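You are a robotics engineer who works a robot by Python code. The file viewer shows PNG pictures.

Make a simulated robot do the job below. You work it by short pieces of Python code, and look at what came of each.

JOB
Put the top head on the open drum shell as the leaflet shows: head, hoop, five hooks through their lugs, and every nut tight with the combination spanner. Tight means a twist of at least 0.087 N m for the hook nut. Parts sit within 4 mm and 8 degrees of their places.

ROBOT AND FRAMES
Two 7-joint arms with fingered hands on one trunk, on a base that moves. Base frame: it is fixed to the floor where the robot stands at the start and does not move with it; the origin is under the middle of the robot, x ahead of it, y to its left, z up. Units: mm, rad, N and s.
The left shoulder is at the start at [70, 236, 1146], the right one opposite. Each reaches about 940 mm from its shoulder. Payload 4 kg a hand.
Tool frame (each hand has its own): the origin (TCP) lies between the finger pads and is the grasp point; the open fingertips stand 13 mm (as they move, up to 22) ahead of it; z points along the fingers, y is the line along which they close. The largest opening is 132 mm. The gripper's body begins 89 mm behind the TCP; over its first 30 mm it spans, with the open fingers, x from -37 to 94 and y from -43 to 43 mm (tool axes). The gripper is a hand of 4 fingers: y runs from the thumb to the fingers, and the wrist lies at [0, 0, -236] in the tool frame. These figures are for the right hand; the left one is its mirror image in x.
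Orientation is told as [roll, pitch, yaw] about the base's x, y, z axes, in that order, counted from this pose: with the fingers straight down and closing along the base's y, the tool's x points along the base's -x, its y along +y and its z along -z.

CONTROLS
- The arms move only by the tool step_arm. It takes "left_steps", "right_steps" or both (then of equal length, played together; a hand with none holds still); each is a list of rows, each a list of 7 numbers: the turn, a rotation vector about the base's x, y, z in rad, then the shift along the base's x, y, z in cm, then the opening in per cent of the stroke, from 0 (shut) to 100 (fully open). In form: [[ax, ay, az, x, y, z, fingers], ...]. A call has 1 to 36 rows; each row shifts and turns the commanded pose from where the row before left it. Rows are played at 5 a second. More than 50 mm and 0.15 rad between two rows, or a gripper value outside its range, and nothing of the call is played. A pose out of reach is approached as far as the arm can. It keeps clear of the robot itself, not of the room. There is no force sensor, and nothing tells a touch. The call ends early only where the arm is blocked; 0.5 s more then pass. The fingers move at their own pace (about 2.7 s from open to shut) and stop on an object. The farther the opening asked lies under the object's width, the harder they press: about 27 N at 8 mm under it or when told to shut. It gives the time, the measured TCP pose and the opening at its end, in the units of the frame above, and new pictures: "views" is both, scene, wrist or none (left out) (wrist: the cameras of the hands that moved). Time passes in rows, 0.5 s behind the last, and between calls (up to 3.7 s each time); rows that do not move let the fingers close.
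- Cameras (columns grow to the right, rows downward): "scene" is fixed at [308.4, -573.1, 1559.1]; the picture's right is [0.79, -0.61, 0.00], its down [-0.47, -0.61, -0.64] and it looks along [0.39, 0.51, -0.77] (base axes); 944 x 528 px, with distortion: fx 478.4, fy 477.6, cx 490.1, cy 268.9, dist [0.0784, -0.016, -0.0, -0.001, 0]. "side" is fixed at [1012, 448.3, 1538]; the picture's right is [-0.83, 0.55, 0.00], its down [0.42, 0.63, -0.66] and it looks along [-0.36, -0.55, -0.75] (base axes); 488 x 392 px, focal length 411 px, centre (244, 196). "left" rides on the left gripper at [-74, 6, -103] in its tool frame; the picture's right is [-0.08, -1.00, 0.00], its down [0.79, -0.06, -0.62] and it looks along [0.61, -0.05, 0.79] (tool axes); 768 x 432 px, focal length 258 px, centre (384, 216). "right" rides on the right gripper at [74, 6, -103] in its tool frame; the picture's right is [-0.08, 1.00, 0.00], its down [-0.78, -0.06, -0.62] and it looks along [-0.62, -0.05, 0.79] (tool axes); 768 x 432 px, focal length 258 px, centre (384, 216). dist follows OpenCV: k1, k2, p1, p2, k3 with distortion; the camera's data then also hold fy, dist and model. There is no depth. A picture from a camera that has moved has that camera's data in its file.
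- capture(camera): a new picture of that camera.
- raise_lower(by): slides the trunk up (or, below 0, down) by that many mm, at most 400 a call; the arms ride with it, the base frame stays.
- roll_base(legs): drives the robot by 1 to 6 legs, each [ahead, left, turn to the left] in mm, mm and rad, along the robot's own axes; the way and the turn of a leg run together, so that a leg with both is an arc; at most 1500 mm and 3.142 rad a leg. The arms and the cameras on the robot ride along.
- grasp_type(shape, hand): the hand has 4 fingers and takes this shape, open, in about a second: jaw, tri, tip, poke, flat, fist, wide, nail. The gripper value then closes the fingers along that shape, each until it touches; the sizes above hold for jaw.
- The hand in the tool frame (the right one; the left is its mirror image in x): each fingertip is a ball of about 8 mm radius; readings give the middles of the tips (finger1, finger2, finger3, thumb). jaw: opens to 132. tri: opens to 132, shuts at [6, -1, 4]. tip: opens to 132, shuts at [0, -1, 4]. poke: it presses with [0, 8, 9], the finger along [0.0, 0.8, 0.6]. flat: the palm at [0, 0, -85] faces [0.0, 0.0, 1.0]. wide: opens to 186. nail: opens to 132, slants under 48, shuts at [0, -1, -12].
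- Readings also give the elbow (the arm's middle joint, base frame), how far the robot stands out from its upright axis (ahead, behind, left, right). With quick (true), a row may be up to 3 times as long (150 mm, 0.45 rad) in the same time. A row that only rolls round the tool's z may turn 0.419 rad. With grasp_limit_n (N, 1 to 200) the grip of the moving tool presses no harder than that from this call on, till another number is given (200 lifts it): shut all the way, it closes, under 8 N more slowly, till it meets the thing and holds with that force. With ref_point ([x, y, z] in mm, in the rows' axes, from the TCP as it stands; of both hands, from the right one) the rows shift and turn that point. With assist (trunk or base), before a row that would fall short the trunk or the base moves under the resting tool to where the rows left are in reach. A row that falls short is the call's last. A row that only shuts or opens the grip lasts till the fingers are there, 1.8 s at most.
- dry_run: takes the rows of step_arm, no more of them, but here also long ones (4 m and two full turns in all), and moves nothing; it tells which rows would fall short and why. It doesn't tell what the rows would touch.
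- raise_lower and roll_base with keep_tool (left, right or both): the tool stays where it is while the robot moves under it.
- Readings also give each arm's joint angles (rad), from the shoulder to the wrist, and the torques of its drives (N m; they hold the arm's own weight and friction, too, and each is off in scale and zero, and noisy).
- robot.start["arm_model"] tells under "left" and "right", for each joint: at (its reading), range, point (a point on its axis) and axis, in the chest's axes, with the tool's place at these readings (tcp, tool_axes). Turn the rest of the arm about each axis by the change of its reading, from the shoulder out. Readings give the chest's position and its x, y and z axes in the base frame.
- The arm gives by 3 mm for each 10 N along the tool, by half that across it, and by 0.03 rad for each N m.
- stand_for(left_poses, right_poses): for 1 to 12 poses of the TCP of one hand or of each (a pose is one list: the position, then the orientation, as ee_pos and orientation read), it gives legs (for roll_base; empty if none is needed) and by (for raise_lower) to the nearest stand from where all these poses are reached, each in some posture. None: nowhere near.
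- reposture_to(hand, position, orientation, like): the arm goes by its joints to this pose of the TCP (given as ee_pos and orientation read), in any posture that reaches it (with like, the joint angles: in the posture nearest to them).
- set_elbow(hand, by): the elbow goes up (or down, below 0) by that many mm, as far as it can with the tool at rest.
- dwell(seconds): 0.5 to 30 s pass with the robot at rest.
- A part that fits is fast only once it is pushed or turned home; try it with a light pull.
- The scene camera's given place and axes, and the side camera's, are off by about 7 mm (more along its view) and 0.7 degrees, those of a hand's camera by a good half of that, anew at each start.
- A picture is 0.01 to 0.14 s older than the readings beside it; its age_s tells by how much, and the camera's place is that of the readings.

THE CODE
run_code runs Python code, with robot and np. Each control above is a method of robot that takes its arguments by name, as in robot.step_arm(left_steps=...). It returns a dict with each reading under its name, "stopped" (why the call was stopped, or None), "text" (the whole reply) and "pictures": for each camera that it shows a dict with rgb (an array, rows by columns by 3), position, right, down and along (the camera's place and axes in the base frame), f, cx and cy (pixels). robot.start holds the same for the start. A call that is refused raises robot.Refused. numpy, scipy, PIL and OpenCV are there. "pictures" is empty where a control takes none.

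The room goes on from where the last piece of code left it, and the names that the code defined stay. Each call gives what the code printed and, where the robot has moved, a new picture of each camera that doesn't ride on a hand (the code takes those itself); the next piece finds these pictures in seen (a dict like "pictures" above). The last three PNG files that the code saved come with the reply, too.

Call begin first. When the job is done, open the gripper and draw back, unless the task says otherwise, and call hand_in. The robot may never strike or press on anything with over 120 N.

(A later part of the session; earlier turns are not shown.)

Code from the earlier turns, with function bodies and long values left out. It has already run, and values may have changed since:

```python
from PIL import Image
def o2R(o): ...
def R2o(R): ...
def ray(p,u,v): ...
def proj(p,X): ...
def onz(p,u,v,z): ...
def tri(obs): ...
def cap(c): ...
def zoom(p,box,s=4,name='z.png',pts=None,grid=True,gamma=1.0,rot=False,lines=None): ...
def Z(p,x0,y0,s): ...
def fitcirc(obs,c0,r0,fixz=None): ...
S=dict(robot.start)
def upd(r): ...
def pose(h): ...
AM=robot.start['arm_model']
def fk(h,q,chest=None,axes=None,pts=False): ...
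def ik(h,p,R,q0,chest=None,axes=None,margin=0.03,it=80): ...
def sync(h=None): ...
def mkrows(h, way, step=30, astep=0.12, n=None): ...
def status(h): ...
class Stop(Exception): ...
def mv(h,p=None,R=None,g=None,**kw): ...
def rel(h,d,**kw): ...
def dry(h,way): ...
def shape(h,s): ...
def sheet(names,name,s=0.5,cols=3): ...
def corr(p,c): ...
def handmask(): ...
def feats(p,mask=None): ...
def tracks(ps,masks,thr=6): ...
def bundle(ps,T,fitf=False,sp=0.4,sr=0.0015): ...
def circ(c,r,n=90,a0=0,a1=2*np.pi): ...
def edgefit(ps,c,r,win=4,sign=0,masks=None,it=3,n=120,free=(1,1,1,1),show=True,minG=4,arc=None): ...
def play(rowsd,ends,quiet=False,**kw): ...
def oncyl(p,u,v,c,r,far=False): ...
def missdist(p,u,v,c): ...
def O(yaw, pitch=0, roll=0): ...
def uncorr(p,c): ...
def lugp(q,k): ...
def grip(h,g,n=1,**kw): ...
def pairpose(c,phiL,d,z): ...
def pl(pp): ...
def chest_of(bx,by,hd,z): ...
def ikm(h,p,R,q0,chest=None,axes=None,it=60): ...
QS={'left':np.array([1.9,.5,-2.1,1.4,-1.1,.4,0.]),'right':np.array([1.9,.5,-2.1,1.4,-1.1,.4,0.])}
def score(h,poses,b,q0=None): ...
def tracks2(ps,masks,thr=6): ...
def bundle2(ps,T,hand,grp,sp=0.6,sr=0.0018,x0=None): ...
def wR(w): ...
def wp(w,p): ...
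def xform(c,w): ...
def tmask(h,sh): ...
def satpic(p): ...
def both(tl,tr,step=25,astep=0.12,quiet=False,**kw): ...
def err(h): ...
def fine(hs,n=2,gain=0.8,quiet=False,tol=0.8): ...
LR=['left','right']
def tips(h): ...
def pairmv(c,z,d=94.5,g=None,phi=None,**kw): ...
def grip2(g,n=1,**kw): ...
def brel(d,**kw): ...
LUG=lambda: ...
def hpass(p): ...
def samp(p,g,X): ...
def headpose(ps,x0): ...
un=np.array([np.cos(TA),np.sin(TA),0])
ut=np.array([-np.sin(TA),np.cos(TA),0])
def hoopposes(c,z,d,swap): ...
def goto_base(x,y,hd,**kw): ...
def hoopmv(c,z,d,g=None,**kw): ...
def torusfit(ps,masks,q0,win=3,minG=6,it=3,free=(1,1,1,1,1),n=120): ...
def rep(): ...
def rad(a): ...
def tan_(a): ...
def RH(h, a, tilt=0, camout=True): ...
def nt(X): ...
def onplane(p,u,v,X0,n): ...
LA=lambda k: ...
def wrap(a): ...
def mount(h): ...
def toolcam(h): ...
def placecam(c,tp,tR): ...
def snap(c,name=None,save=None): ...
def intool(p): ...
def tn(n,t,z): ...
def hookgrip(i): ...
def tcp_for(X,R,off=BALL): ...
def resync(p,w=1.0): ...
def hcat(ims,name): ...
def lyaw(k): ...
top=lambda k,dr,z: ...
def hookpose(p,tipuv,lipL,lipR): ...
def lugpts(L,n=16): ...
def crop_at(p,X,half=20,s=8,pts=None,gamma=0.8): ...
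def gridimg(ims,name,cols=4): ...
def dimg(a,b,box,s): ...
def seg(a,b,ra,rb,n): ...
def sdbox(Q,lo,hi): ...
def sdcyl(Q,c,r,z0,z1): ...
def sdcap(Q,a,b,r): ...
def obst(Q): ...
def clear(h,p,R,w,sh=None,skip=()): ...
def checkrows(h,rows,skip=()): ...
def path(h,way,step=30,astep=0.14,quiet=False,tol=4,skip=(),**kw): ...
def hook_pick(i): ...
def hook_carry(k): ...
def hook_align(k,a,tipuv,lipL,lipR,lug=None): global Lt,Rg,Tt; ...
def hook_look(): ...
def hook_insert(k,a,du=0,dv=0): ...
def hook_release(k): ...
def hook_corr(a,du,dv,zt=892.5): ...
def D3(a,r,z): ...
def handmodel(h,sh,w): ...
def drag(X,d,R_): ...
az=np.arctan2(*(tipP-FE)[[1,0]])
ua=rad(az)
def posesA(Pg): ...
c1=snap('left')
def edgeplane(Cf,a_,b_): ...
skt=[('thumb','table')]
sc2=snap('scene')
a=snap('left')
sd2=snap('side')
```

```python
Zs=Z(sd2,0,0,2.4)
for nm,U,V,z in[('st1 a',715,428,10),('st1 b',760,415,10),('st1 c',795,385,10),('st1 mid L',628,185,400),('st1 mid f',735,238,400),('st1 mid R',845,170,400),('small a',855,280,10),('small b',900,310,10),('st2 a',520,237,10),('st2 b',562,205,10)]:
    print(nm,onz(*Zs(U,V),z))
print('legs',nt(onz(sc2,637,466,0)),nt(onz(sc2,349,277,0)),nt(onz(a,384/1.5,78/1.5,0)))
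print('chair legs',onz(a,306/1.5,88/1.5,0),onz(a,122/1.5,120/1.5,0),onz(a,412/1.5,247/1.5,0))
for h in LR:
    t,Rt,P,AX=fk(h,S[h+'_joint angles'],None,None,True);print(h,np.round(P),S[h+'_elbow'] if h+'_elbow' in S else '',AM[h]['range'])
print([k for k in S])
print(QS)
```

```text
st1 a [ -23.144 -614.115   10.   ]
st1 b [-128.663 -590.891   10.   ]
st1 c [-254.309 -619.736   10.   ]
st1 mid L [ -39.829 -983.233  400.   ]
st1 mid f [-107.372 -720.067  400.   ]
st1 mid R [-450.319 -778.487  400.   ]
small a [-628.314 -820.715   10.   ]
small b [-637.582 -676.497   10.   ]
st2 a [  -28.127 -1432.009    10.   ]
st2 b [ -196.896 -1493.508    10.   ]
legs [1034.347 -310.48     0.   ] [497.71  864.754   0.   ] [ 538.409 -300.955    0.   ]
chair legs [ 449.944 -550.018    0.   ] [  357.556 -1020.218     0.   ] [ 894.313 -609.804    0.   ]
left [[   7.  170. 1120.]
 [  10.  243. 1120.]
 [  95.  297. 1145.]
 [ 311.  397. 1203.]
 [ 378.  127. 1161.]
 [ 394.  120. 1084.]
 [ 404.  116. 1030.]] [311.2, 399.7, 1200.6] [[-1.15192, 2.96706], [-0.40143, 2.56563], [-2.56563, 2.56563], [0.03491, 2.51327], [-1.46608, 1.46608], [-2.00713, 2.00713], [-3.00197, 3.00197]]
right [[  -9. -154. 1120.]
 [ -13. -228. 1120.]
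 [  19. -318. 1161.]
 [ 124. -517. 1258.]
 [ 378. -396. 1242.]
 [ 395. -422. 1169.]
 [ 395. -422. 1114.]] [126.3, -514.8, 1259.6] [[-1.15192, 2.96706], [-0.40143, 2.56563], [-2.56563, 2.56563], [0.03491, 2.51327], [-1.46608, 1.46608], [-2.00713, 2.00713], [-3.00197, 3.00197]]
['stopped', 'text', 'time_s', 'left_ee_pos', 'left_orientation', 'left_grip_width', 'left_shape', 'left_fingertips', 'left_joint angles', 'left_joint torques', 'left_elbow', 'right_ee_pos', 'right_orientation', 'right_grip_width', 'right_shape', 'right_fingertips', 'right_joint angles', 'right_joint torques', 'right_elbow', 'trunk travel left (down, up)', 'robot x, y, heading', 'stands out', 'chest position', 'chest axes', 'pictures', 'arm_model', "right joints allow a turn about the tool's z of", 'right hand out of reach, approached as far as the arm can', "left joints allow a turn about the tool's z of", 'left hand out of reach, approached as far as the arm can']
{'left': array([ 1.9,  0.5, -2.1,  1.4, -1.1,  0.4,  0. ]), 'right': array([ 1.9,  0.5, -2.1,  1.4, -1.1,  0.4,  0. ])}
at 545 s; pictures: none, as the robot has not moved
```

```python
for n_ in(492.3,):print('slab bottom',nt(onplane(c1,450,118,tn(n_,0,0),un)))
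for n_ in(505,520,535):print('apron bottom',nt(onplane(c1,450,89,tn(n_,0,0),un)),'leg',nt(onplane(c1,18,60,tn(n_,0,0),un)),nt(onplane(c1,70,60,tn(n_+30,0,0),un)))
def roomd(Q):
    N=np.c_[Q@un,Q@ut,Q[:,2]]
    D={'slab':sdbox(N,[490,-345,708],[1100,1000,741]),'apron':sdbox(N,[505,-335,670],[1090,1000,741]),
       'legF':sdbox(N,[505,-335,0],[555,-285,741]),'legB':sdbox(N,[1010,-335,0],[1065,-285,741]),
       'chair':sdbox(Q,[340,-1050,0],[920,-535,825]),'stack':sdcyl(Q,[-140,-780],215,0,950),'smalldrum':sdcyl(Q,[-560,-330],200,0,480),'wall':1100-N[:,0]}
    return D
def armpts(h,q,c=None,ax=None):
    t,Rt,P,AX=fk(h,q,c,ax,True);pts=[];rr=[]
    for A_,B_,r in[(P[1],P[3],75),(P[3],P[4],60),(P[4],P[6],55),(P[6],t-60*Rt[:,2],55)]:
        for s in np.linspace(0,1,7):pts.append(A_+(B_-A_)*s);rr.append(r)
    return np.array(pts),np.array(rr),P
def armclear(h,q=None,c=None,ax=None):
    q=S[h+'_joint angles'] if q is None else q
    pts,rr,P=armpts(h,q,c,ax);return min((round(float((d-rr).min())),k,int((d-rr).argmin())) for k,d in roomd(pts).items())
HK=np.array([877,-289,3.])
for h,bbs in[('left',[(240,-120,-0.6),(240,-60,-0.6),(220,-120,-0.7),(240,-150,-0.5),(200,-150,-0.6)]),('right',[(250,60,-0.14),(250,30,0.1),(230,0,0.3),(230,0,0.5)])]:
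  for bb in bbs:
    c,ax=chest_of(*bb,525);out=[]
    for yaw in np.radians([0,60,120,180,240]):
        R=O(yaw if h=='left' else yaw-np.pi)
        q,m,j=ikm(h,HK+[0,0,-10],R,QS[h],c,ax);out.append((round(float(m),2),j,armclear(h,q,c,ax)[:2]))
    print(h,bb,out)
```

```text
slab bottom [492.3   204.819 711.821]
apron bottom [505.    203.451 686.827] leg [ 505.    -277.312  633.359] [ 535.   -253.15  618.87]
apron bottom [520.    203.364 680.318] leg [ 520.    -314.029  622.776] [ 550.    -283.414  608.729]
apron bottom [535.    203.277 673.809] leg [ 535.    -350.745  612.193] [ 565.    -313.678  598.587]
left (240, -120, -0.6) [(0.43, 3, (83, 'apron')), (0.44, 3, (83, 'apron')), (0.44, 3, (83, 'apron')), (0.41, 5, (86, 'apron')), (0.36, 5, (87, 'apron'))]
left (240, -60, -0.6) [(0.4, 3, (89, 'apron')), (0.4, 3, (89, 'apron')), (0.4, 3, (89, 'apron')), (0.38, 5, (91, 'apron')), (0.35, 5, (91, 'apron'))]
left (220, -120, -0.7) [(0.44, 3, (83, 'apron')), (0.45, 3, (83, 'apron')), (0.45, 3, (83, 'apron')), (0.44, 5, (85, 'apron')), (0.37, 5, (87, 'apron'))]
left (240, -150, -0.5) [(0.43, 3, (86, 'apron')), (0.44, 3, (87, 'apron')), (0.44, 3, (87, 'apron')), (0.41, 5, (89, 'apron')), (0.36, 5, (90, 'apron'))]
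left (200, -150, -0.6) [(0.43, 3, (93, 'apron')), (0.44, 3, (93, 'apron')), (0.44, 3, (93, 'apron')), (0.43, 5, (95, 'apron')), (0.37, 5, (97, 'apron'))]
right (250, 60, -0.14) [(0.28, 3, (37, 'legF')), (0.4, 5, (44, 'legF')), (0.41, 5, (43, 'legF')), (0.36, 3, (39, 'legF')), (0.36, 3, (39, 'legF'))]
right (250, 30, 0.1) [(0.42, 3, (-8, 'legF')), (0.36, 5, (-19, 'legF')), (0.44, 5, (-14, 'legF')), (0.47, 3, (-10, 'legF')), (0.47, 3, (-10, 'legF'))]
right (230, 0, 0.3) [(0.45, 3, (-9, 'legF')), (-0.26, 7, (9, 'legF')), (0.5, 5, (-11, 'legF')), (0.49, 3, (-10, 'legF')), (0.49, 3, (-10, 'legF'))]
right (230, 0, 0.5) [(0.48, 3, (11, 'legF')), (-0.37, 7, (23, 'legF')), (0.53, 3, (10, 'legF')), (0.53, 3, (10, 'legF')), (0.51, 3, (10, 'legF'))]
at 545 s; pictures: none, as the robot has not moved
```

```python
c0,ax0=np.array(S['chest position']),np.array(S['chest axes'])
def inrobot(p,bb=None):
    c,ax=(c0,ax0) if bb is None else chest_of(*bb);return c+np.array(p)@ax
cands=[]
for pr in[(280,-200,-200),(250,-250,-250),(300,-150,-250),(250,-200,-150)]:
    for yaw in(0.,0.7):
        q,m,j=ikm('right',inrobot(pr),O(yaw),S['right_joint angles'])
        out=[]
        for bb in[(200,-80,-0.5),(220,-30,-0.55),(230,0,-0.6)]:
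            cl=min(armclear('right',q,*chest_of(*bb,z))[:2] for z in(525,700,850,1000));out.append(cl)
        P=fk('right',q,None,None,True)[2];print(pr,yaw,round(m,2),np.round((P[3]-c0)@ax0.T),out)
for bb in[(200,-80,-0.5),(220,-30,-0.55),(230,0,-0.6)]:
    c,ax=chest_of(*bb,525);out=[]
    for yaw in np.radians([0,60,120,180,240]):
        q,m,j=ikm('left',HK+[0,0,-10],O(yaw),QS['left'],c,ax);out.append((round(float(m),2),j,round(q[3],2)))
    print(bb,out)
```

```text
(280, -200, -200) 0.0 -0.19 [ 225. -475.  198.] [(29, 'slab'), (31, 'slab'), (40, 'slab')]
(280, -200, -200) 0.7 -0.19 [ 225. -474.  199.] [(29, 'slab'), (31, 'slab'), (40, 'slab')]
(250, -250, -250) 0.0 -0.31 [ 203. -520.  149.] [(18, 'stack'), (39, 'stack'), (48, 'stack')]
(250, -250, -250) 0.7 -0.31 [ 203. -520.  149.] [(18, 'stack'), (39, 'stack'), (48, 'stack')]
(300, -150, -250) 0.0 -0.09 [ 306. -410.  184.] [(-23, 'chair'), (-7, 'slab'), (0, 'slab')]
(300, -150, -250) 0.7 -0.09 [ 306. -409.  185.] [(-23, 'chair'), (-7, 'slab'), (0, 'slab')]
(250, -200, -150) 0.0 -0.24 [ 181. -492.  207.] [(31, 'stack'), (59, 'slab'), (68, 'slab')]
(250, -200, -150) 0.7 -0.24 [ 181. -492.  207.] [(31, 'stack'), (59, 'slab'), (68, 'slab')]
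(200, -80, -0.5) [(-0.21, 3, np.float64(0.31)), (-0.21, 3, np.float64(0.31)), (-0.21, 3, np.float64(0.31)), (-0.21, 3, np.float64(0.31)), (-0.21, 3, np.float64(0.31))]
(220, -30, -0.55) [(-0.3, 3, np.float64(0.3)), (-0.3, 3, np.float64(0.3)), (-0.3, 3, np.float64(0.3)), (-0.3, 3, np.float64(0.3)), (-0.29, 3, np.float64(0.29))]
(230, 0, -0.6) [(-0.31, 3, np.float64(0.3)), (-0.31, 3, np.float64(0.3)), (-0.31, 3, np.float64(0.3)), (-0.31, 3, np.float64(0.3)), (-0.31, 3, np.float64(0.28))]
at 545 s; pictures: none, as the robot has not moved
```

```python
def elbow_sweep(h,p,R,bb,q0,n=9):
    c,ax=chest_of(*bb);q,m,j=ikm(h,p,R,q0,c,ax);out=[]
    for sg in(1,-1):
        qq=q.copy();nv0=None
        for i in range(n):
            t,Rt,P,AX=fk(h,qq,c,ax,True);J=np.vstack([np.cross(AX,t-P).T/300,AX.T]);nv=np.linalg.svd(J)[2][-1]
            if nv0 is None:nv=nv*sg*np.sign(nv[2])
            elif nv@nv0<0:nv=-nv
            nv0=nv;qq,e=ik(h,p,R,qq+0.25*nv,c,ax)
            if e>0.01:break
            out.append((np.round(fk(h,qq,c,ax,True)[2][3]).tolist(),armclear(h,qq,c,ax)[:2]))
    return out
for bb in[(240,200,0.6),(240,150,0.6),(220,150,0.7),(200,120,0.6)]:
    c,ax=chest_of(*bb,525);out=[]
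    for yaw in np.radians([-120,-60,0,60,120]):
        q,m,j=ikm('right',HK+[0,0,-10],O(yaw),QS['right'],c,ax);out.append((round(float(m),2),j,round(float(q[3]),2),armclear('right',q,c,ax)[:2]))
    print(bb,np.round(fk('right',q,c,ax,True)[2][[1,3]]).tolist(),out)
for o in elbow_sweep('right',HK+[0,0,-10],O(-0.5),(220,150,0.7,525),QS['right'],5):print(o)
```

```text
(240, 200, 0.6) [[435.0, 45.0, 526.0], [662.0, -217.0, 491.0]] [(-0.8, 7, 1.07, (79, 'apron')), (0.5, 3, 1.05, (80, 'apron')), (0.5, 3, 1.05, (80, 'apron')), (0.5, 3, 1.05, (80, 'apron')), (0.49, 3, 1.05, (80, 'apron'))]
(240, 150, 0.6) [[435.0, -5.0, 526.0], [661.0, -269.0, 496.0]] [(-0.76, 7, 1.21, (77, 'apron')), (0.5, 3, 1.2, (77, 'apron')), (0.5, 3, 1.2, (77, 'apron')), (0.5, 3, 1.2, (77, 'apron')), (0.49, 3, 1.2, (77, 'apron'))]
(220, 150, 0.7) [[429.0, 15.0, 526.0], [666.0, -240.0, 501.0]] [(-0.75, 7, 1.14, (78, 'apron')), (0.48, 3, 1.14, (78, 'apron')), (0.48, 3, 1.14, (78, 'apron')), (0.48, 3, 1.14, (78, 'apron')), (0.47, 3, 1.14, (78, 'apron'))]
(200, 120, 0.6) [[395.0, -35.0, 526.0], [650.0, -269.0, 483.0]] [(-0.65, 7, 1.11, (79, 'apron')), (0.52, 3, 1.08, (84, 'apron')), (0.51, 3, 1.08, (84, 'apron')), (0.51, 3, 1.08, (84, 'apron')), (0.51, 3, 1.08, (84, 'apron'))]
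([666.0, -240.0, 501.0], (78, 'apron'))
([666.0, -240.0, 501.0], (78, 'apron'))
([666.0, -240.0, 501.0], (78, 'apron'))
([666.0, -239.0, 501.0], (78, 'apron'))
([666.0, -239.0, 501.0], (78, 'apron'))
([666.0, -240.0, 500.0], (78, 'apron'))
([666.0, -240.0, 500.0], (78, 'apron'))
([666.0, -240.0, 500.0], (78, 'apron'))
([666.0, -240.0, 500.0], (78, 'apron'))
([666.0, -240.0, 500.0], (78, 'apron'))
at 545 s; pictures: none, as the robot has not moved
```

```python
print('wall',onz(sc2,70,368,0),onz(sc2,350,262,0))
path('left',[(np.array([330,330,950.]),O(np.pi),14)],step=40)
path('right',[(np.array([370,-280,930.]),O(0.2),None)],step=40)
goto_base(-30,140,-0.05)
for h in LR:
    c=np.array(S['chest position']);print(h,nt(pose(h)[0]),S[h+'_elbow'],[armclear(h,None,c-[0,0,dz],None) for dz in(0,200,400,594)])
print(S['stands out'],S['trunk travel left (down, up)'])
```

```text
wall [-324.452  994.604    0.   ] [654.873 859.378  -0.   ]
left p=[329.  333.3 948.7] o=[ 0.007  0.004 -3.14 ] w=18.7 err=[-1.   3.3 -1.3] aerr=[-0.007 -0.004  0.002] q=[ 2.68  1.12 -2.37  2.28 -1.48  0.47  1.06]
right p=[ 372.  -280.   930.4] o=[ 0.003 -0.001  0.2  ] w=79.0 err=[2.  0.  0.4] aerr=[ 0.003 -0.     0.   ] q=[ 2.37  0.85 -2.2   2.09 -1.33  0.44  0.88]
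base None [-30.9, 139.0, -0.05] [[373.4, 460.9, 950.2], [415.0, -152.0, 930.3]]
left [305.431 508.496 950.2  ] [163.0, 665.7, 1266.4] [(274, 'slab', 27), (145, 'slab', 27), (133, 'slab', 22), (163, 'slab', 13)]
right [432.15  -92.602 930.3  ] [204.5, -353.7, 1281.5] [(203, 'slab', 27), (24, 'slab', 27), (5, 'slab', 20), (50, 'apron', 13)]
[508.0, 288.0, 618.0, 558.0] [-598.0, 342.0]
at 550 s; pictures: scene, side
```

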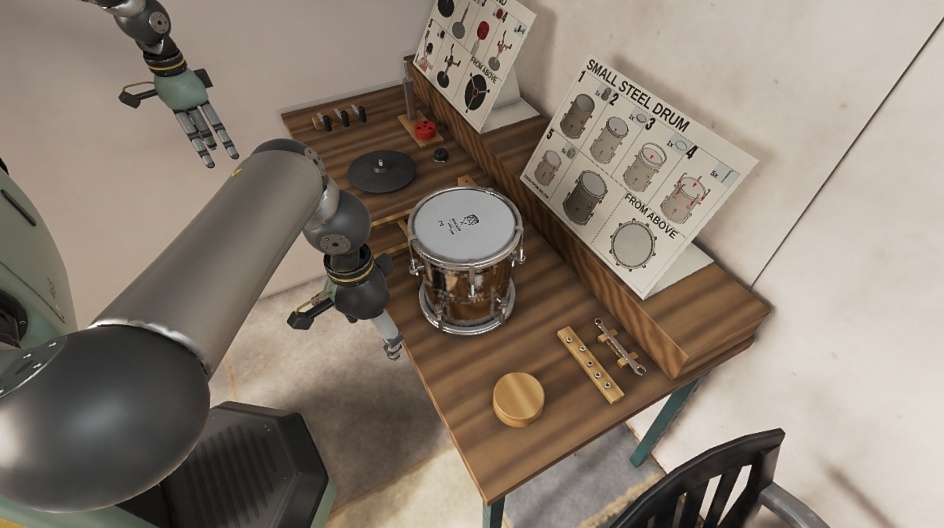

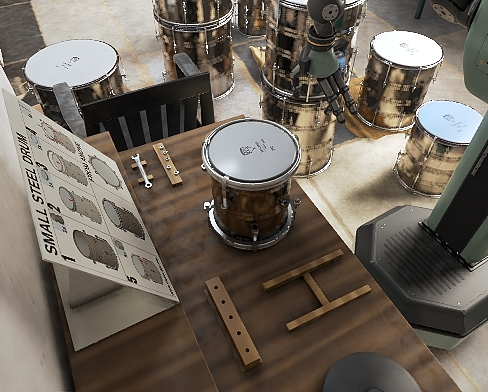

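```python
goto_base(-85,145,-0.05)
c=np.array(S['chest position']);print([armclear('right',None,c-[0,0,dz],None) for dz in(0,200,400,594)])
r=upd(robot.raise_lower(by=-300));sync();print(r['stopped'],S['chest position'])
r=upd(robot.raise_lower(by=-285));sync();print(r['stopped'],S['chest position'],status('right'),status('left'),S['right_elbow'])
a=snap('right');zoom(a,(0,0,768,432),1.5,'a.png',grid=False,gamma=0.7,pts=[HK])
```

```text
base None [-78.5, 145.1, -0.051] [[319.4, 466.5, 948.6], [361.6, -147.7, 930.0]]
[(220, 'slab', 27), (70, 'slab', 27), (60, 'slab', 20), (100, 'slab', 13)]
None [-78.4, 144.6, 820.1]
None [-79.5, 142.8, 537.8] right p=[ 361.8 -148.5  345.8] o=[ 0.003 -0.001  0.2  ] w=79.0 err=[0. 0. 0.] aerr=[0. 0. 0.] q=[ 2.37  0.85 -2.2   2.09 -1.33  0.43  0.88] left p=[318.4 466.3 364.6] o=[ 0.004  0.002 -3.136] w=18.7 err=[0. 0. 0.] aerr=[0. 0. 0.] q=[ 2.7   1.1  -2.4   2.28 -1.46  0.47  1.06] [151.9, -347.0, 702.8]
at 560 s; pictures: scene, side, a.png
```

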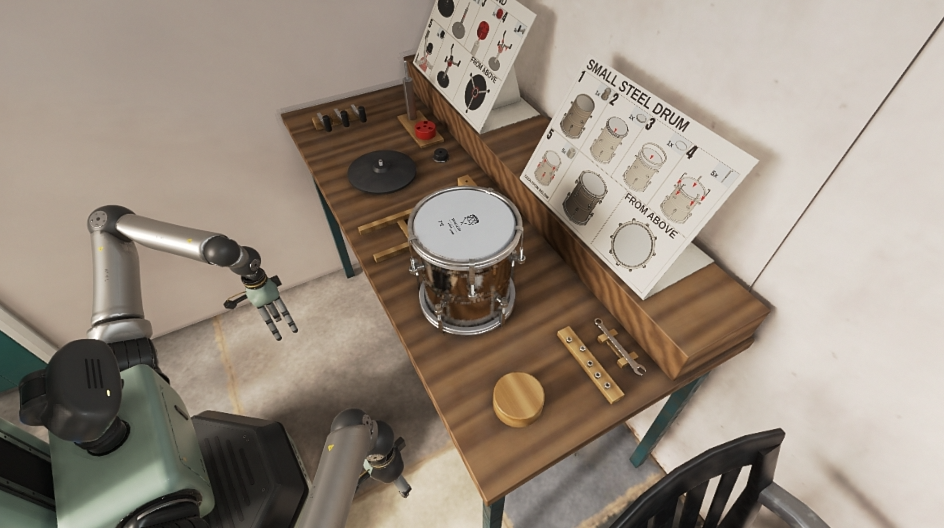

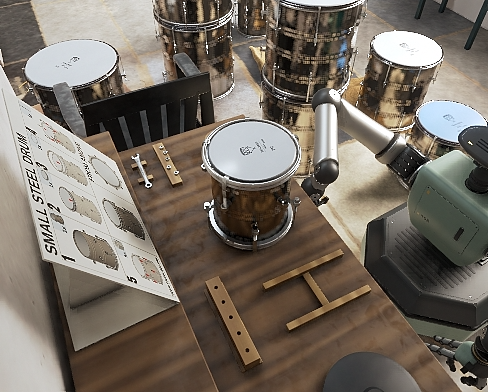

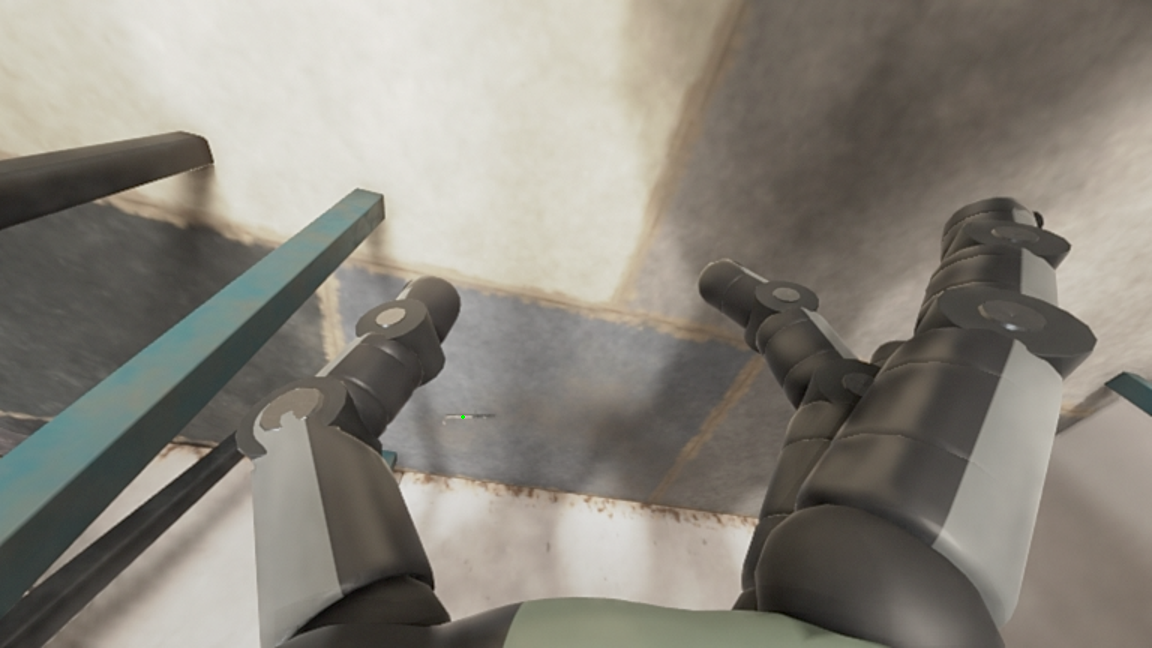

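```python
path('right',[(np.array([380,-150,200.]),None,None),(np.array([480,-200,130.]),None,None)],step=40)
print(S['right_elbow'],armclear('right'),S['chest position'])
for bb in[(-80,145,0.3),(-80,145,0.6),(60,130,0.6),(200,120,0.6),(200,120,0.3),(200,120,0.4)]:
    c,ax=chest_of(*bb,S['chest position'][2]);t,Rt,P,AX=fk('right',S['right_joint angles'],c,ax,True)
    print(bb,np.round(t),np.round(P[3]),armclear('right',None,c,ax),armclear('left',None,c,ax),np.round(fk('left',S['left_joint angles'],c,ax,True)[2][3]))
```

```text
right p=[ 477.4 -200.8  129.2] o=[0.003 0.001 0.2  ] w=79.0 err=[-2.6 -0.8 -0.8] aerr=[-0.     0.002 -0.   ] q=[ 1.76  0.7  -2.2   1.48 -1.08  0.19  0.53]
[245.5, -312.9, 570.6] (79, 'legF', 11) [-79.4, 143.3, 532.1]
(-80, 145, 0.3) [568.  10. 133.] [ 388. -175.  570.] (64, 'apron', 6) (348, 'slab', 13) [-77. 704. 683.]
(-80, 145, 0.6) [579. 207. 133.] [461. -22. 570.] (35, 'apron', 6) (486, 'slab', 13) [-242.  680.  683.]
(60, 130, 0.6) [719. 192. 133.] [601. -37. 570.] (25, 'apron', 6) (345, 'slab', 13) [-102.  665.  683.]
(200, 120, 0.6) [859. 182. 133.] [741. -47. 570.] (25, 'apron', 6) (206, 'slab', 13) [ 38. 655. 683.]
(200, 120, 0.3) [848. -15. 133.] [ 668. -200.  570.] (25, 'apron', 6) (71, 'slab', 13) [203. 679. 683.]
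(200, 120, 0.4) [858.  50. 133.] [ 697. -152.  570.] (25, 'apron', 6) (114, 'slab', 13) [148. 677. 683.]
at 562 s; pictures: scene, side
```

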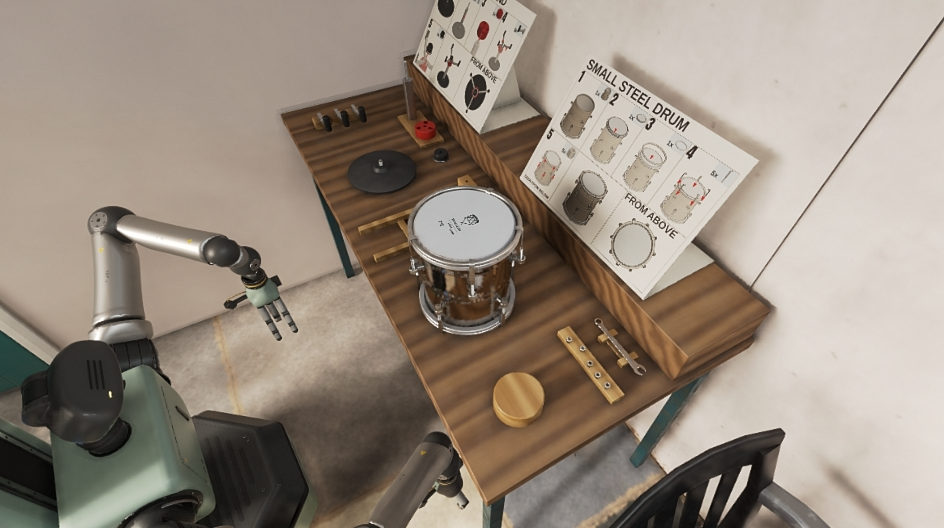

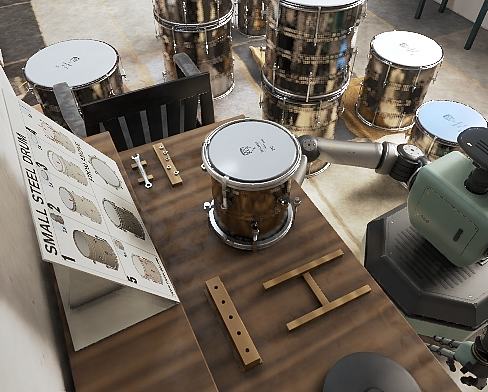

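```python
path('right',[(np.array([490,-220,90.]),None,None)],step=40)
r=upd(robot.set_elbow(hand='right',by=-60));sync('right');print(S['right_elbow'],status('right'))
ok=True
for bb in[(-80,145,0.3),(-80,145,0.55),(60,130,0.55),(190,110,0.55)]:
    c,ax=chest_of(*bb,S['chest position'][2]);cl=armclear('right',None,c,ax);print(bb,cl,armclear('left',None,c,ax));ok&=cl[0]>45
if ok:
    goto_base(190,110,0.55,turnfirst=True)
    print(S['right_elbow'],armclear('right'),armclear('left'),S['chest position'],S['stands out'])
```

```text
right p=[ 489.1 -219.7   90.2] o=[ 0.003 -0.001  0.2  ] w=79.0 err=[-0.9  0.3  0.2] aerr=[0. 0. 0.] q=[ 1.68  0.68 -2.22  1.36 -1.01  0.2   0.46]
[235.7, -320.7, 482.0] right p=[ 488.9 -220.    89.9] o=[ 0.003 -0.001  0.2  ] w=79.0 err=[0. 0. 0.] aerr=[0. 0. 0.] q=[ 1.39  0.75 -1.69  1.27 -1.3  -0.05  0.27]
(-80, 145, 0.3) (109, 'legF', 6) (348, 'slab', 13)
(-80, 145, 0.55) (119, 'apron', 6) (462, 'slab', 13)
(60, 130, 0.55) (96, 'apron', 4) (322, 'slab', 13)
(190, 110, 0.55) (77, 'apron', 2) (191, 'slab', 13)
base None [186.0, 109.4, 0.557] [[332.7, 597.9, 364.5], [862.7, 129.5, 88.9]]
[716.5, -95.3, 482.8] (79, 'apron', 2) (204, 'slab', 13) [187.1, 106.4, 534.3] [644.0, 288.0, 616.0, 523.0]
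at 569 s; pictures: scene, side
```

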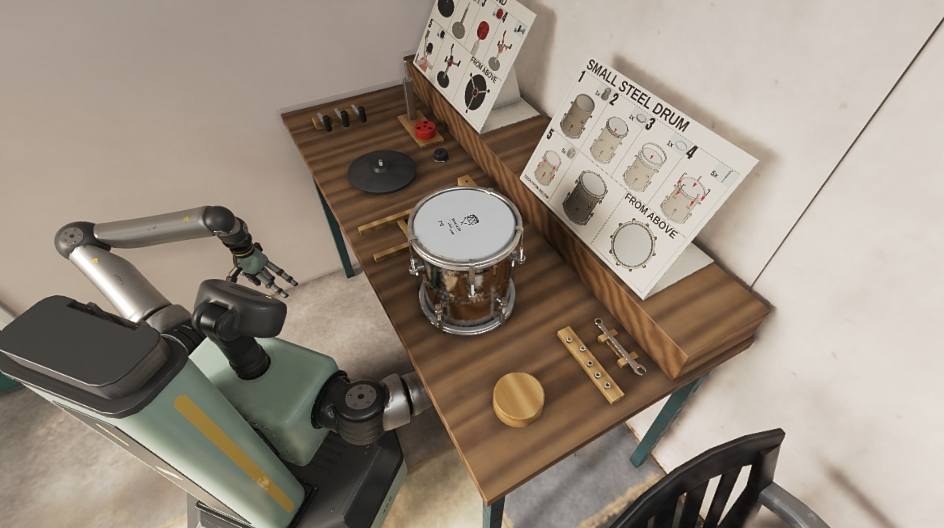

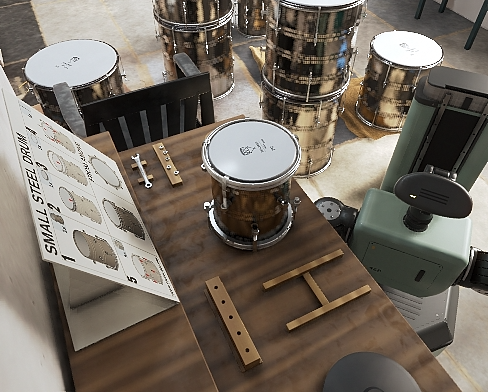

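```python
def safe(h='right'):
    cl=armclear(h);print('elbow',S[h+'_elbow'],cl,'chest',S['chest position'][2])
    if cl[0]<30:raise Stop()
for p_ in[(860,0,85),(860,-140,80),(865,-280,60)]:
    mv('right',np.array(p_,float),O(0.3),g=20,step=35,quiet=True);safe()
robot.dwell(seconds=0.5)
f1=snap('right');resync(f1);print(status('right'))
u,v=proj(f1,HK)[0]
zoom(f1,(u-90,v-45,u+110,v+45),5,'a.png',gamma=0.8,pts=[HK]);print(int(u-90),int(v-45))
Image.fromarray(f1['rgb']).save('b.png')
```

```text
elbow [682.9, -199.8, 483.0] (79, 'apron', 2) chest 534.3
elbow [636.2, -282.6, 497.1] (66, 'legF', 5) chest 534.1
elbow [606.6, -308.0, 499.3] (35, 'legF', 5) chest 534.1
right p=[ 866.4 -279.7   60.2] o=[-0.001  0.     0.3  ] w=25.0 err=[ 0.9 -1.2 -0.7] aerr=[ 0.    -0.001  0.001] q=[ 1.13  1.43 -1.63  1.18 -1.09  0.13  0.04]
275 117
at 574 s; pictures: scene, side, a.png, b.png
```

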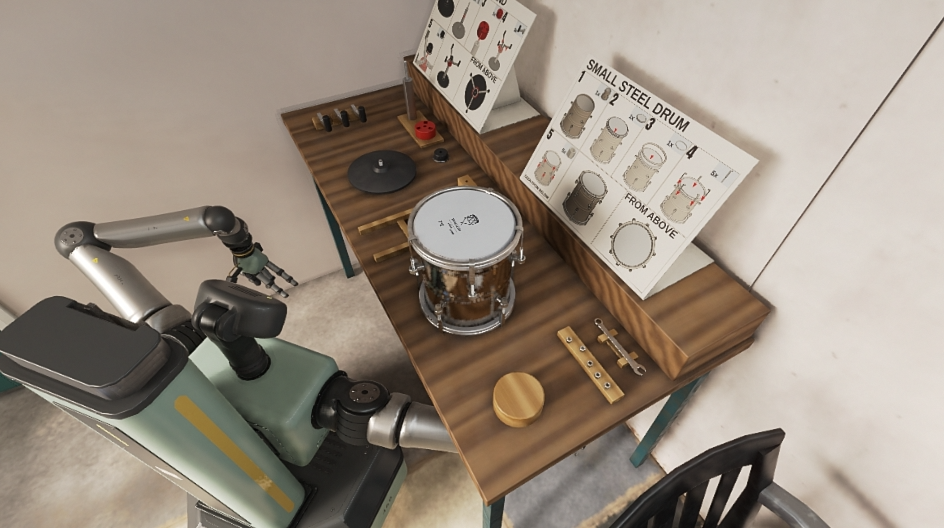

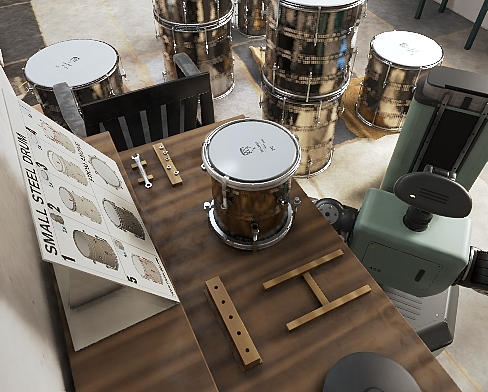

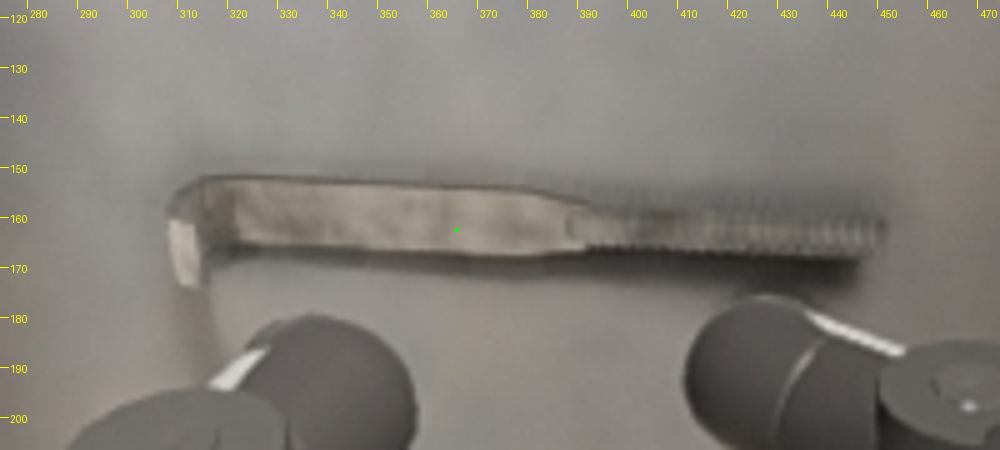

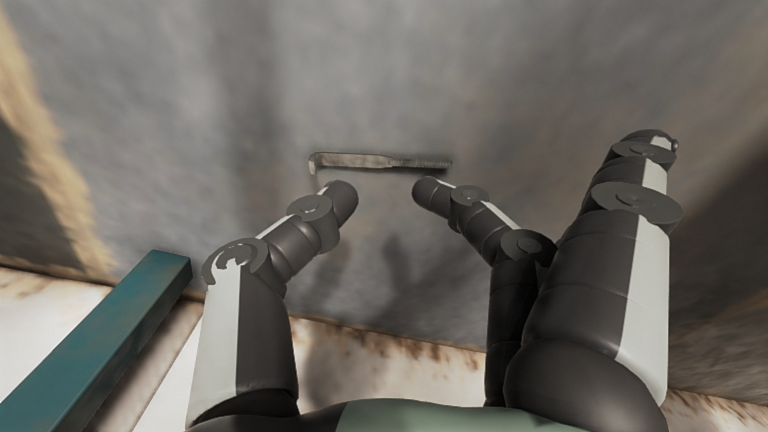

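```python
F1=Z(f1,275,117,5)
tipF=onz(*F1(884,234),3);jun=onz(*F1(588,225),3.5);bendF=onz(*F1(212,212),4)
azF=np.arctan2(*(tipF-bendF)[[1,0]]);uF=rad(azF);print(tipF,jun,bendF,np.degrees(azF),np.linalg.norm(tipF-bendF),np.linalg.norm(tipF-jun))
print('stem d',np.linalg.norm(onz(*F1(780,212),3)-onz(*F1(780,252),3)))
PF=tipF-35*uF;RF=O(azF)
mv('right',np.r_[PF[:2],50],RF,g=100,step=20,quiet=True);safe()
shape('right','nail');grip('right',13,8);print(status('right'),S['right_fingertips'])
f2=snap('right');resync(f2)
zoom(f2,(324,90,464,240),6,'a.png',gamma=0.8,pts=[PF,tipF,bendF,*tips('right')]);Image.fromarray(f2['rgb']).save('b.png')
```

```text
[ 864.501 -232.28     3.   ] [ 872.065 -271.909    3.5  ] [ 881.359 -321.494    4.   ] 100.70034531443353 90.79802862036681 40.34786832075328
stem d 6.000522744479281
elbow [624.8, -295.4, 499.6] (47, 'legF', 5) chest 531.8
right p=[ 870.5 -267.    47.9] o=[0.002 0.004 1.76 ] w=16.1 err=[-0.5 -0.3 -2.1] aerr=[-0.004  0.001  0.002] q=[ 1.3   1.39 -1.86  1.17 -1.04  0.16 -1.37] [[23.0, 102.2, -10.4], [-0.5, 15.9, -11.6], [-22.8, 100.4, -10.9], [0.0, -17.9, -12.0]]
at 581 s; pictures: scene, side, a.png, b.png
```

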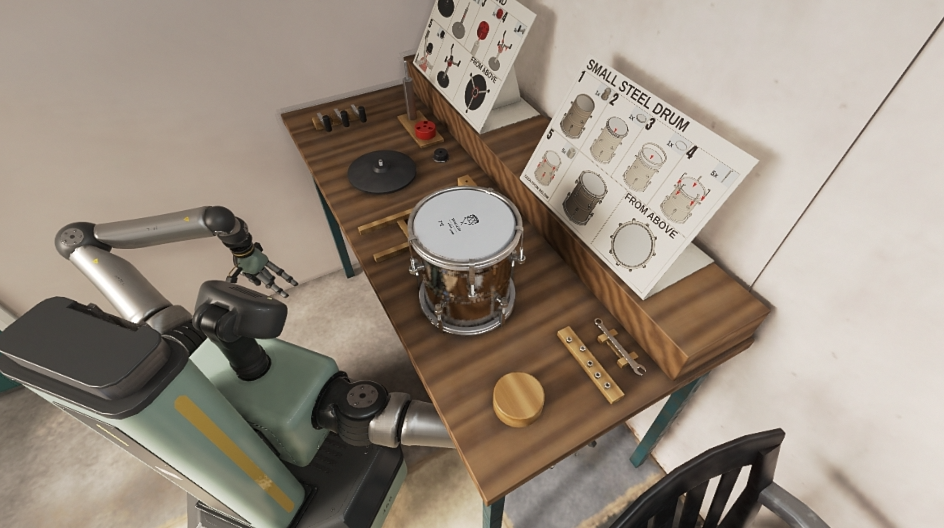

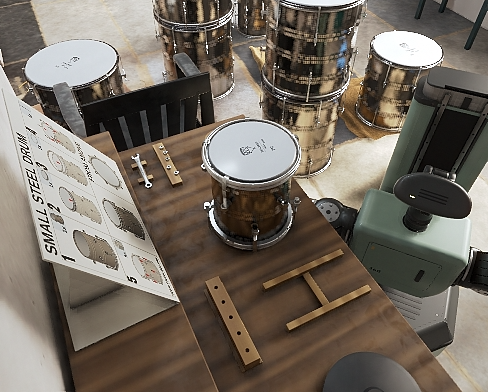

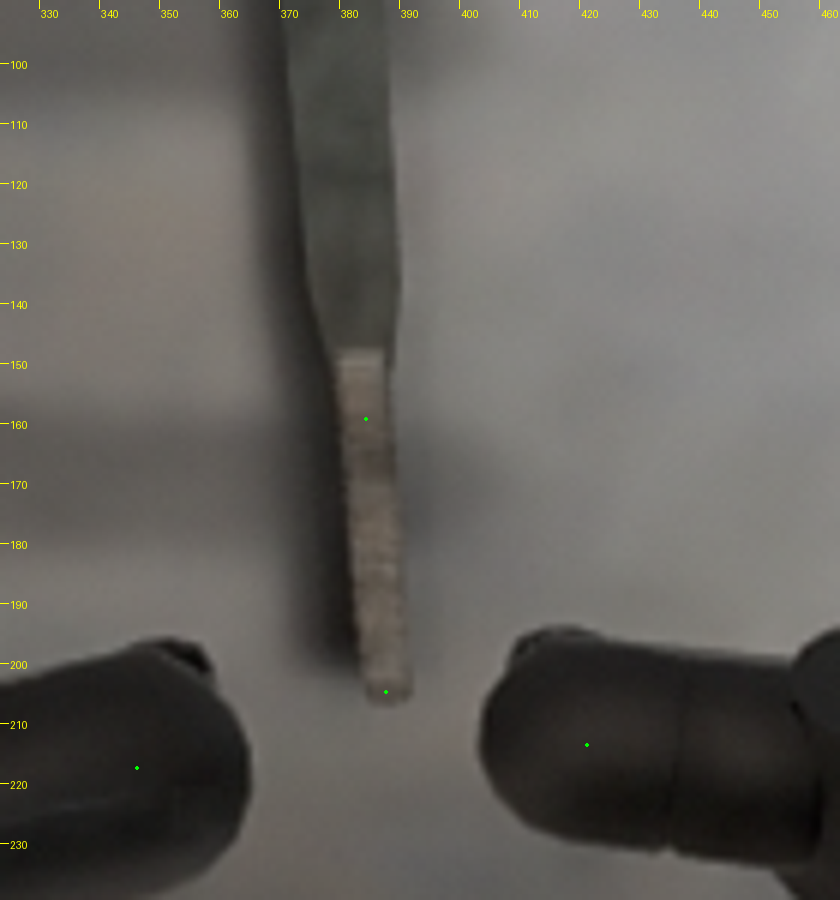

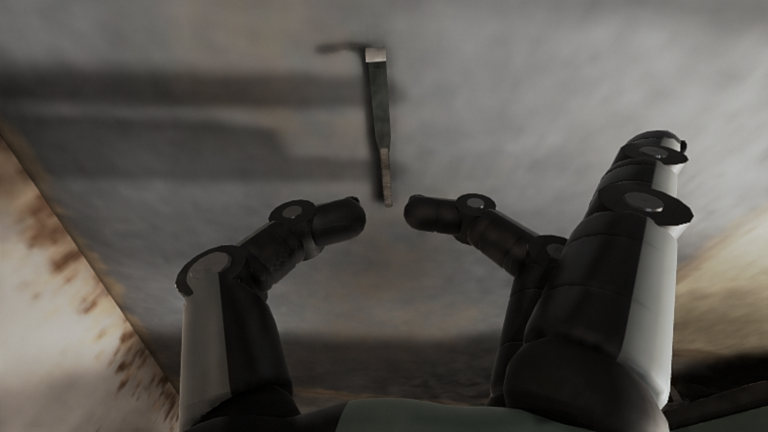

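```python
PF=tipF-34*uF
T0=np.r_[PF[:2],0]+1.0*RF[:,1]
mv('right',T0+[0,0,12],RF,step=12,quiet=True);safe()
f3=snap('right');resync(f3,0.7)
ims=[zoom(f3,(344,150,424,250),5,None,gamma=0.6,pts=[PF,tipF,*tips('right')])]
for z in(5,2,0,-2,-4):
    mv('right',T0+[0,0,z],RF,step=4,quiet=True);f3=snap('right');print(z,np.round(f3['tp']-T0,1),S['right_fingertips'],np.round(S['right_joint torques'],1))
    if z in(2,-2,-4):ims.append(zoom(f3,(344,150,424,250),5,None,gamma=0.6,pts=[PF,tipF,*tips('right')]))
gridimg(ims,'a.png',2)
```

```text
elbow [629.9, -285.3, 484.6] (60, 'legF', 5) chest 531.8
5 [ 0.2 -0.2  4.1] [[23.0, 102.2, -10.4], [-0.5, 15.9, -11.6], [-22.8, 100.4, -10.9], [0.0, -17.9, -12.0]] [ 9.7  6.9  6.4 -2.7 -0.3  0.  -0.2]
2 [0.8 0.4 1.6] [[23.0, 102.2, -10.4], [-0.5, 15.9, -11.6], [-22.8, 100.4, -10.9], [0.0, -17.9, -12.0]] [ 9.6  6.9  6.2 -2.8 -0.4  0.2 -0.2]
0 [0.3 0.8 0. ] [[23.0, 102.2, -10.4], [-0.5, 15.9, -11.6], [-22.8, 100.4, -10.9], [0.0, -17.9, -12.0]] [ 9.2  6.7  6.1 -2.9 -0.3  0.2 -0.2]
-2 [-0.1 -0.4 -1.8] [[23.0, 102.2, -10.4], [-0.5, 15.9, -11.6], [-22.8, 100.4, -10.9], [0.0, -17.9, -12.0]] [ 9.8  6.8  6.6 -2.9 -0.4  0.1 -0.2]
-4 [-0.2 -0.9 -2.8] [[23.0, 102.2, -10.4], [-0.5, 15.9, -11.6], [-22.8, 100.4, -10.9], [0.0, -17.9, -12.0]] [ 7.7  5.9  5.6 -1.8 -0.5  0.4 -0.2]
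at 586 s; pictures: scene, side, a.png
```

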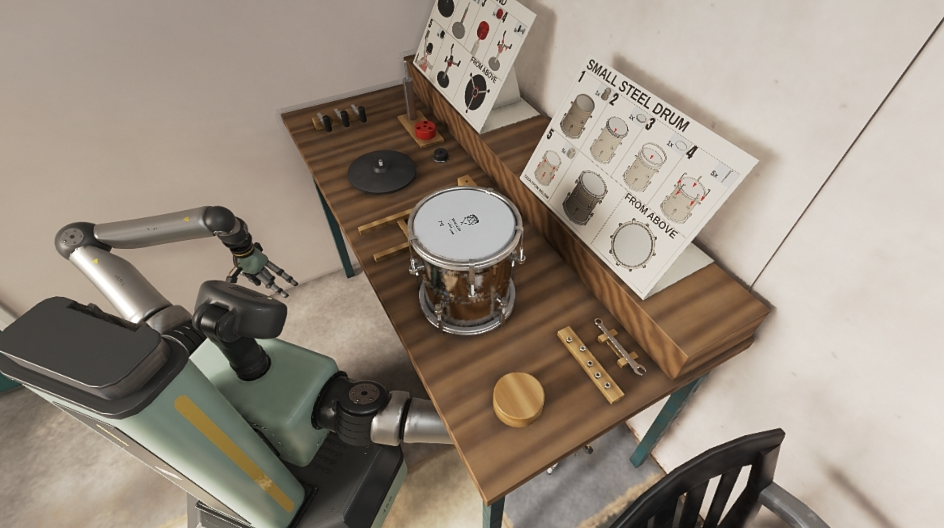

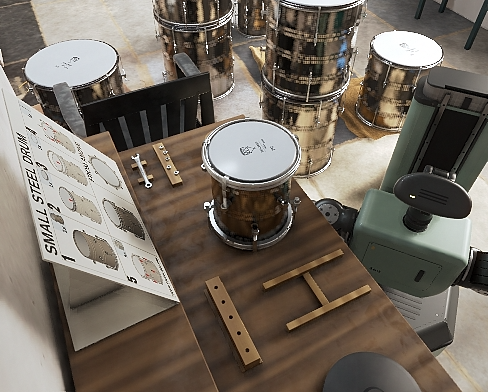

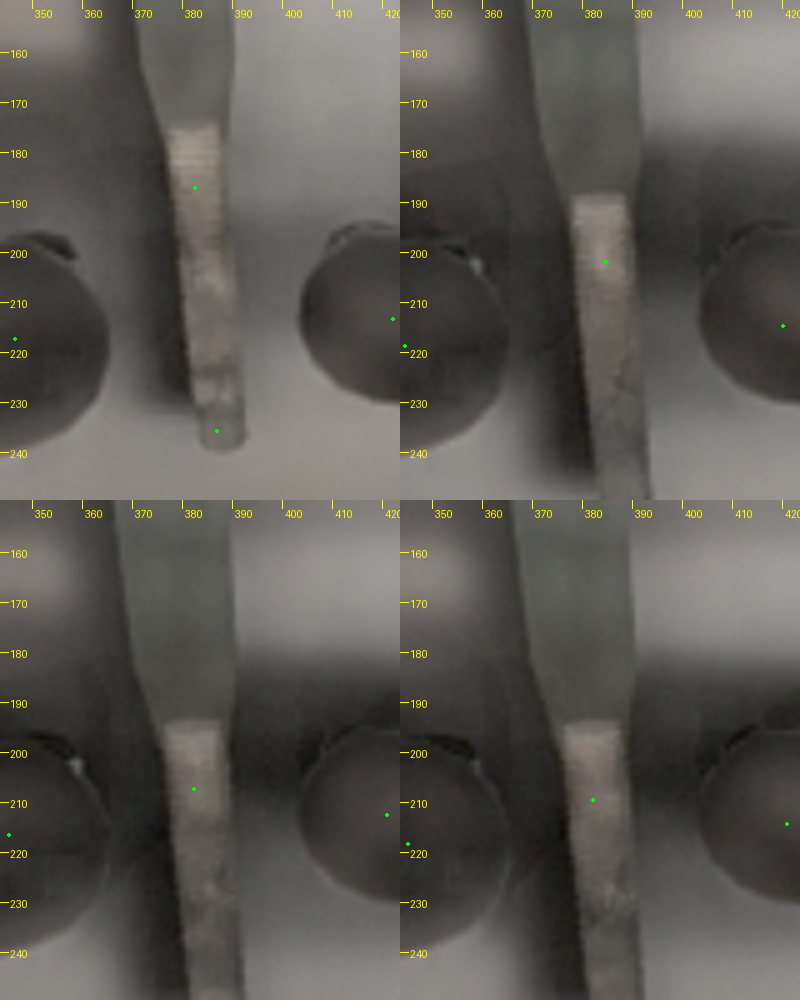

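```python
mv('right',T0+[0,0,-3.3],RF,quiet=True)
grip('right',0,5,grasp_limit_n=5);f4=snap('right');print(status('right'),S['right_fingertips'],np.round(S['right_joint torques'],1))
im1=zoom(f4,(324,40,444,280),3.5,None,gamma=0.6)
if S['right_grip_width']>0.5:
    rel('right',[0,0,16],step=8,quiet=True);f5=snap('right');print(status('right'),S['right_fingertips'])
    hcat([im1,zoom(f5,(324,40,444,280),3.5,None,gamma=0.6)],'a.png')
else:im1.save('a.png')
```

```text
right p=[ 868.3 -267.    -1.5] o=[ 0.008 -0.005  1.756] w=0.3 err=[-1.5 -1.1  1.8] aerr=[ 0.003  0.009 -0.002] q=[ 1.17  1.3  -1.88  1.06 -0.9   0.23 -1.34] [[21.9, 97.3, -6.9], [0.1, 5.9, -11.2], [-23.3, 97.0, -7.0], [0.1, -11.1, -13.4]] [11.   5.8  6.6 -3.1  1.  -0.2 -0.3]
at 588 s; pictures: scene, side, a.png
```

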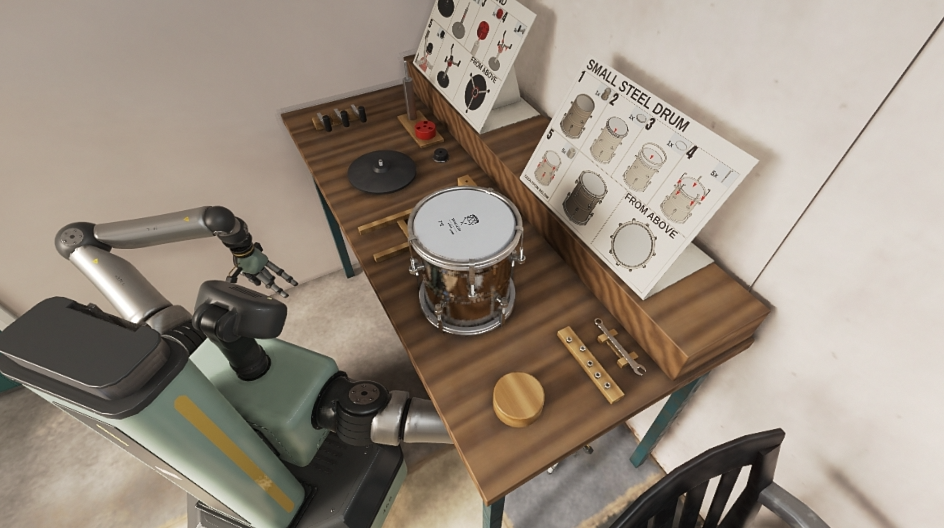

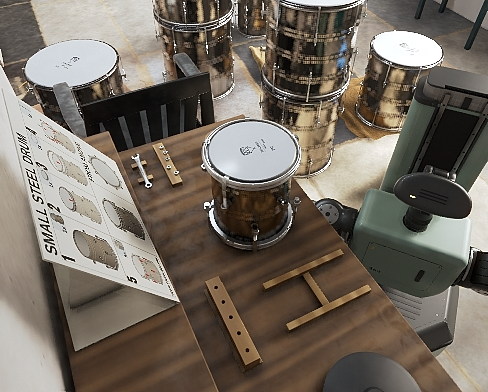

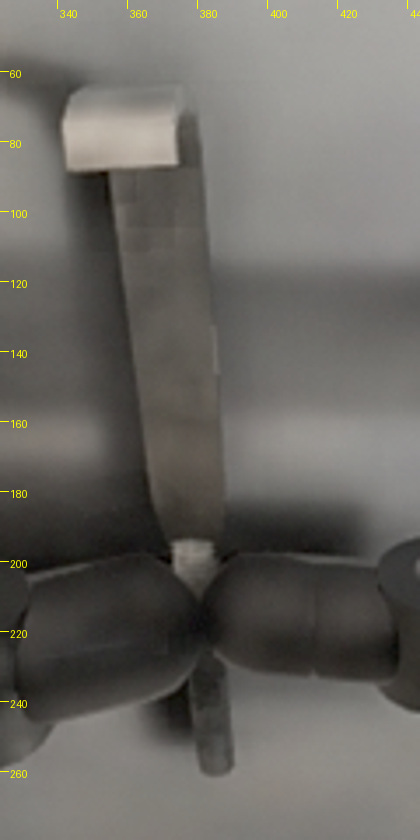

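```python
rel('right',[0,0,16],step=8,quiet=True);f5=snap('right');print(status('right'),S['right_fingertips'])
hcat([im1,zoom(f5,(324,40,444,280),3.5,None,gamma=0.6)],'a.png')
```

```text
right p=[ 868.9 -266.7   13.5] o=[-0.001 -0.004  1.758] w=0.0 err=[-0.9 -0.8  0.8] aerr=[ 0.004 -0.     0.   ] q=[ 1.2   1.34 -1.87  1.11 -0.93  0.2  -1.35] [[23.8, 91.9, -3.5], [0.1, 5.9, -11.2], [-22.5, 91.4, -3.3], [0.1, -11.1, -13.4]]
at 589 s; pictures: scene, side, a.png
```

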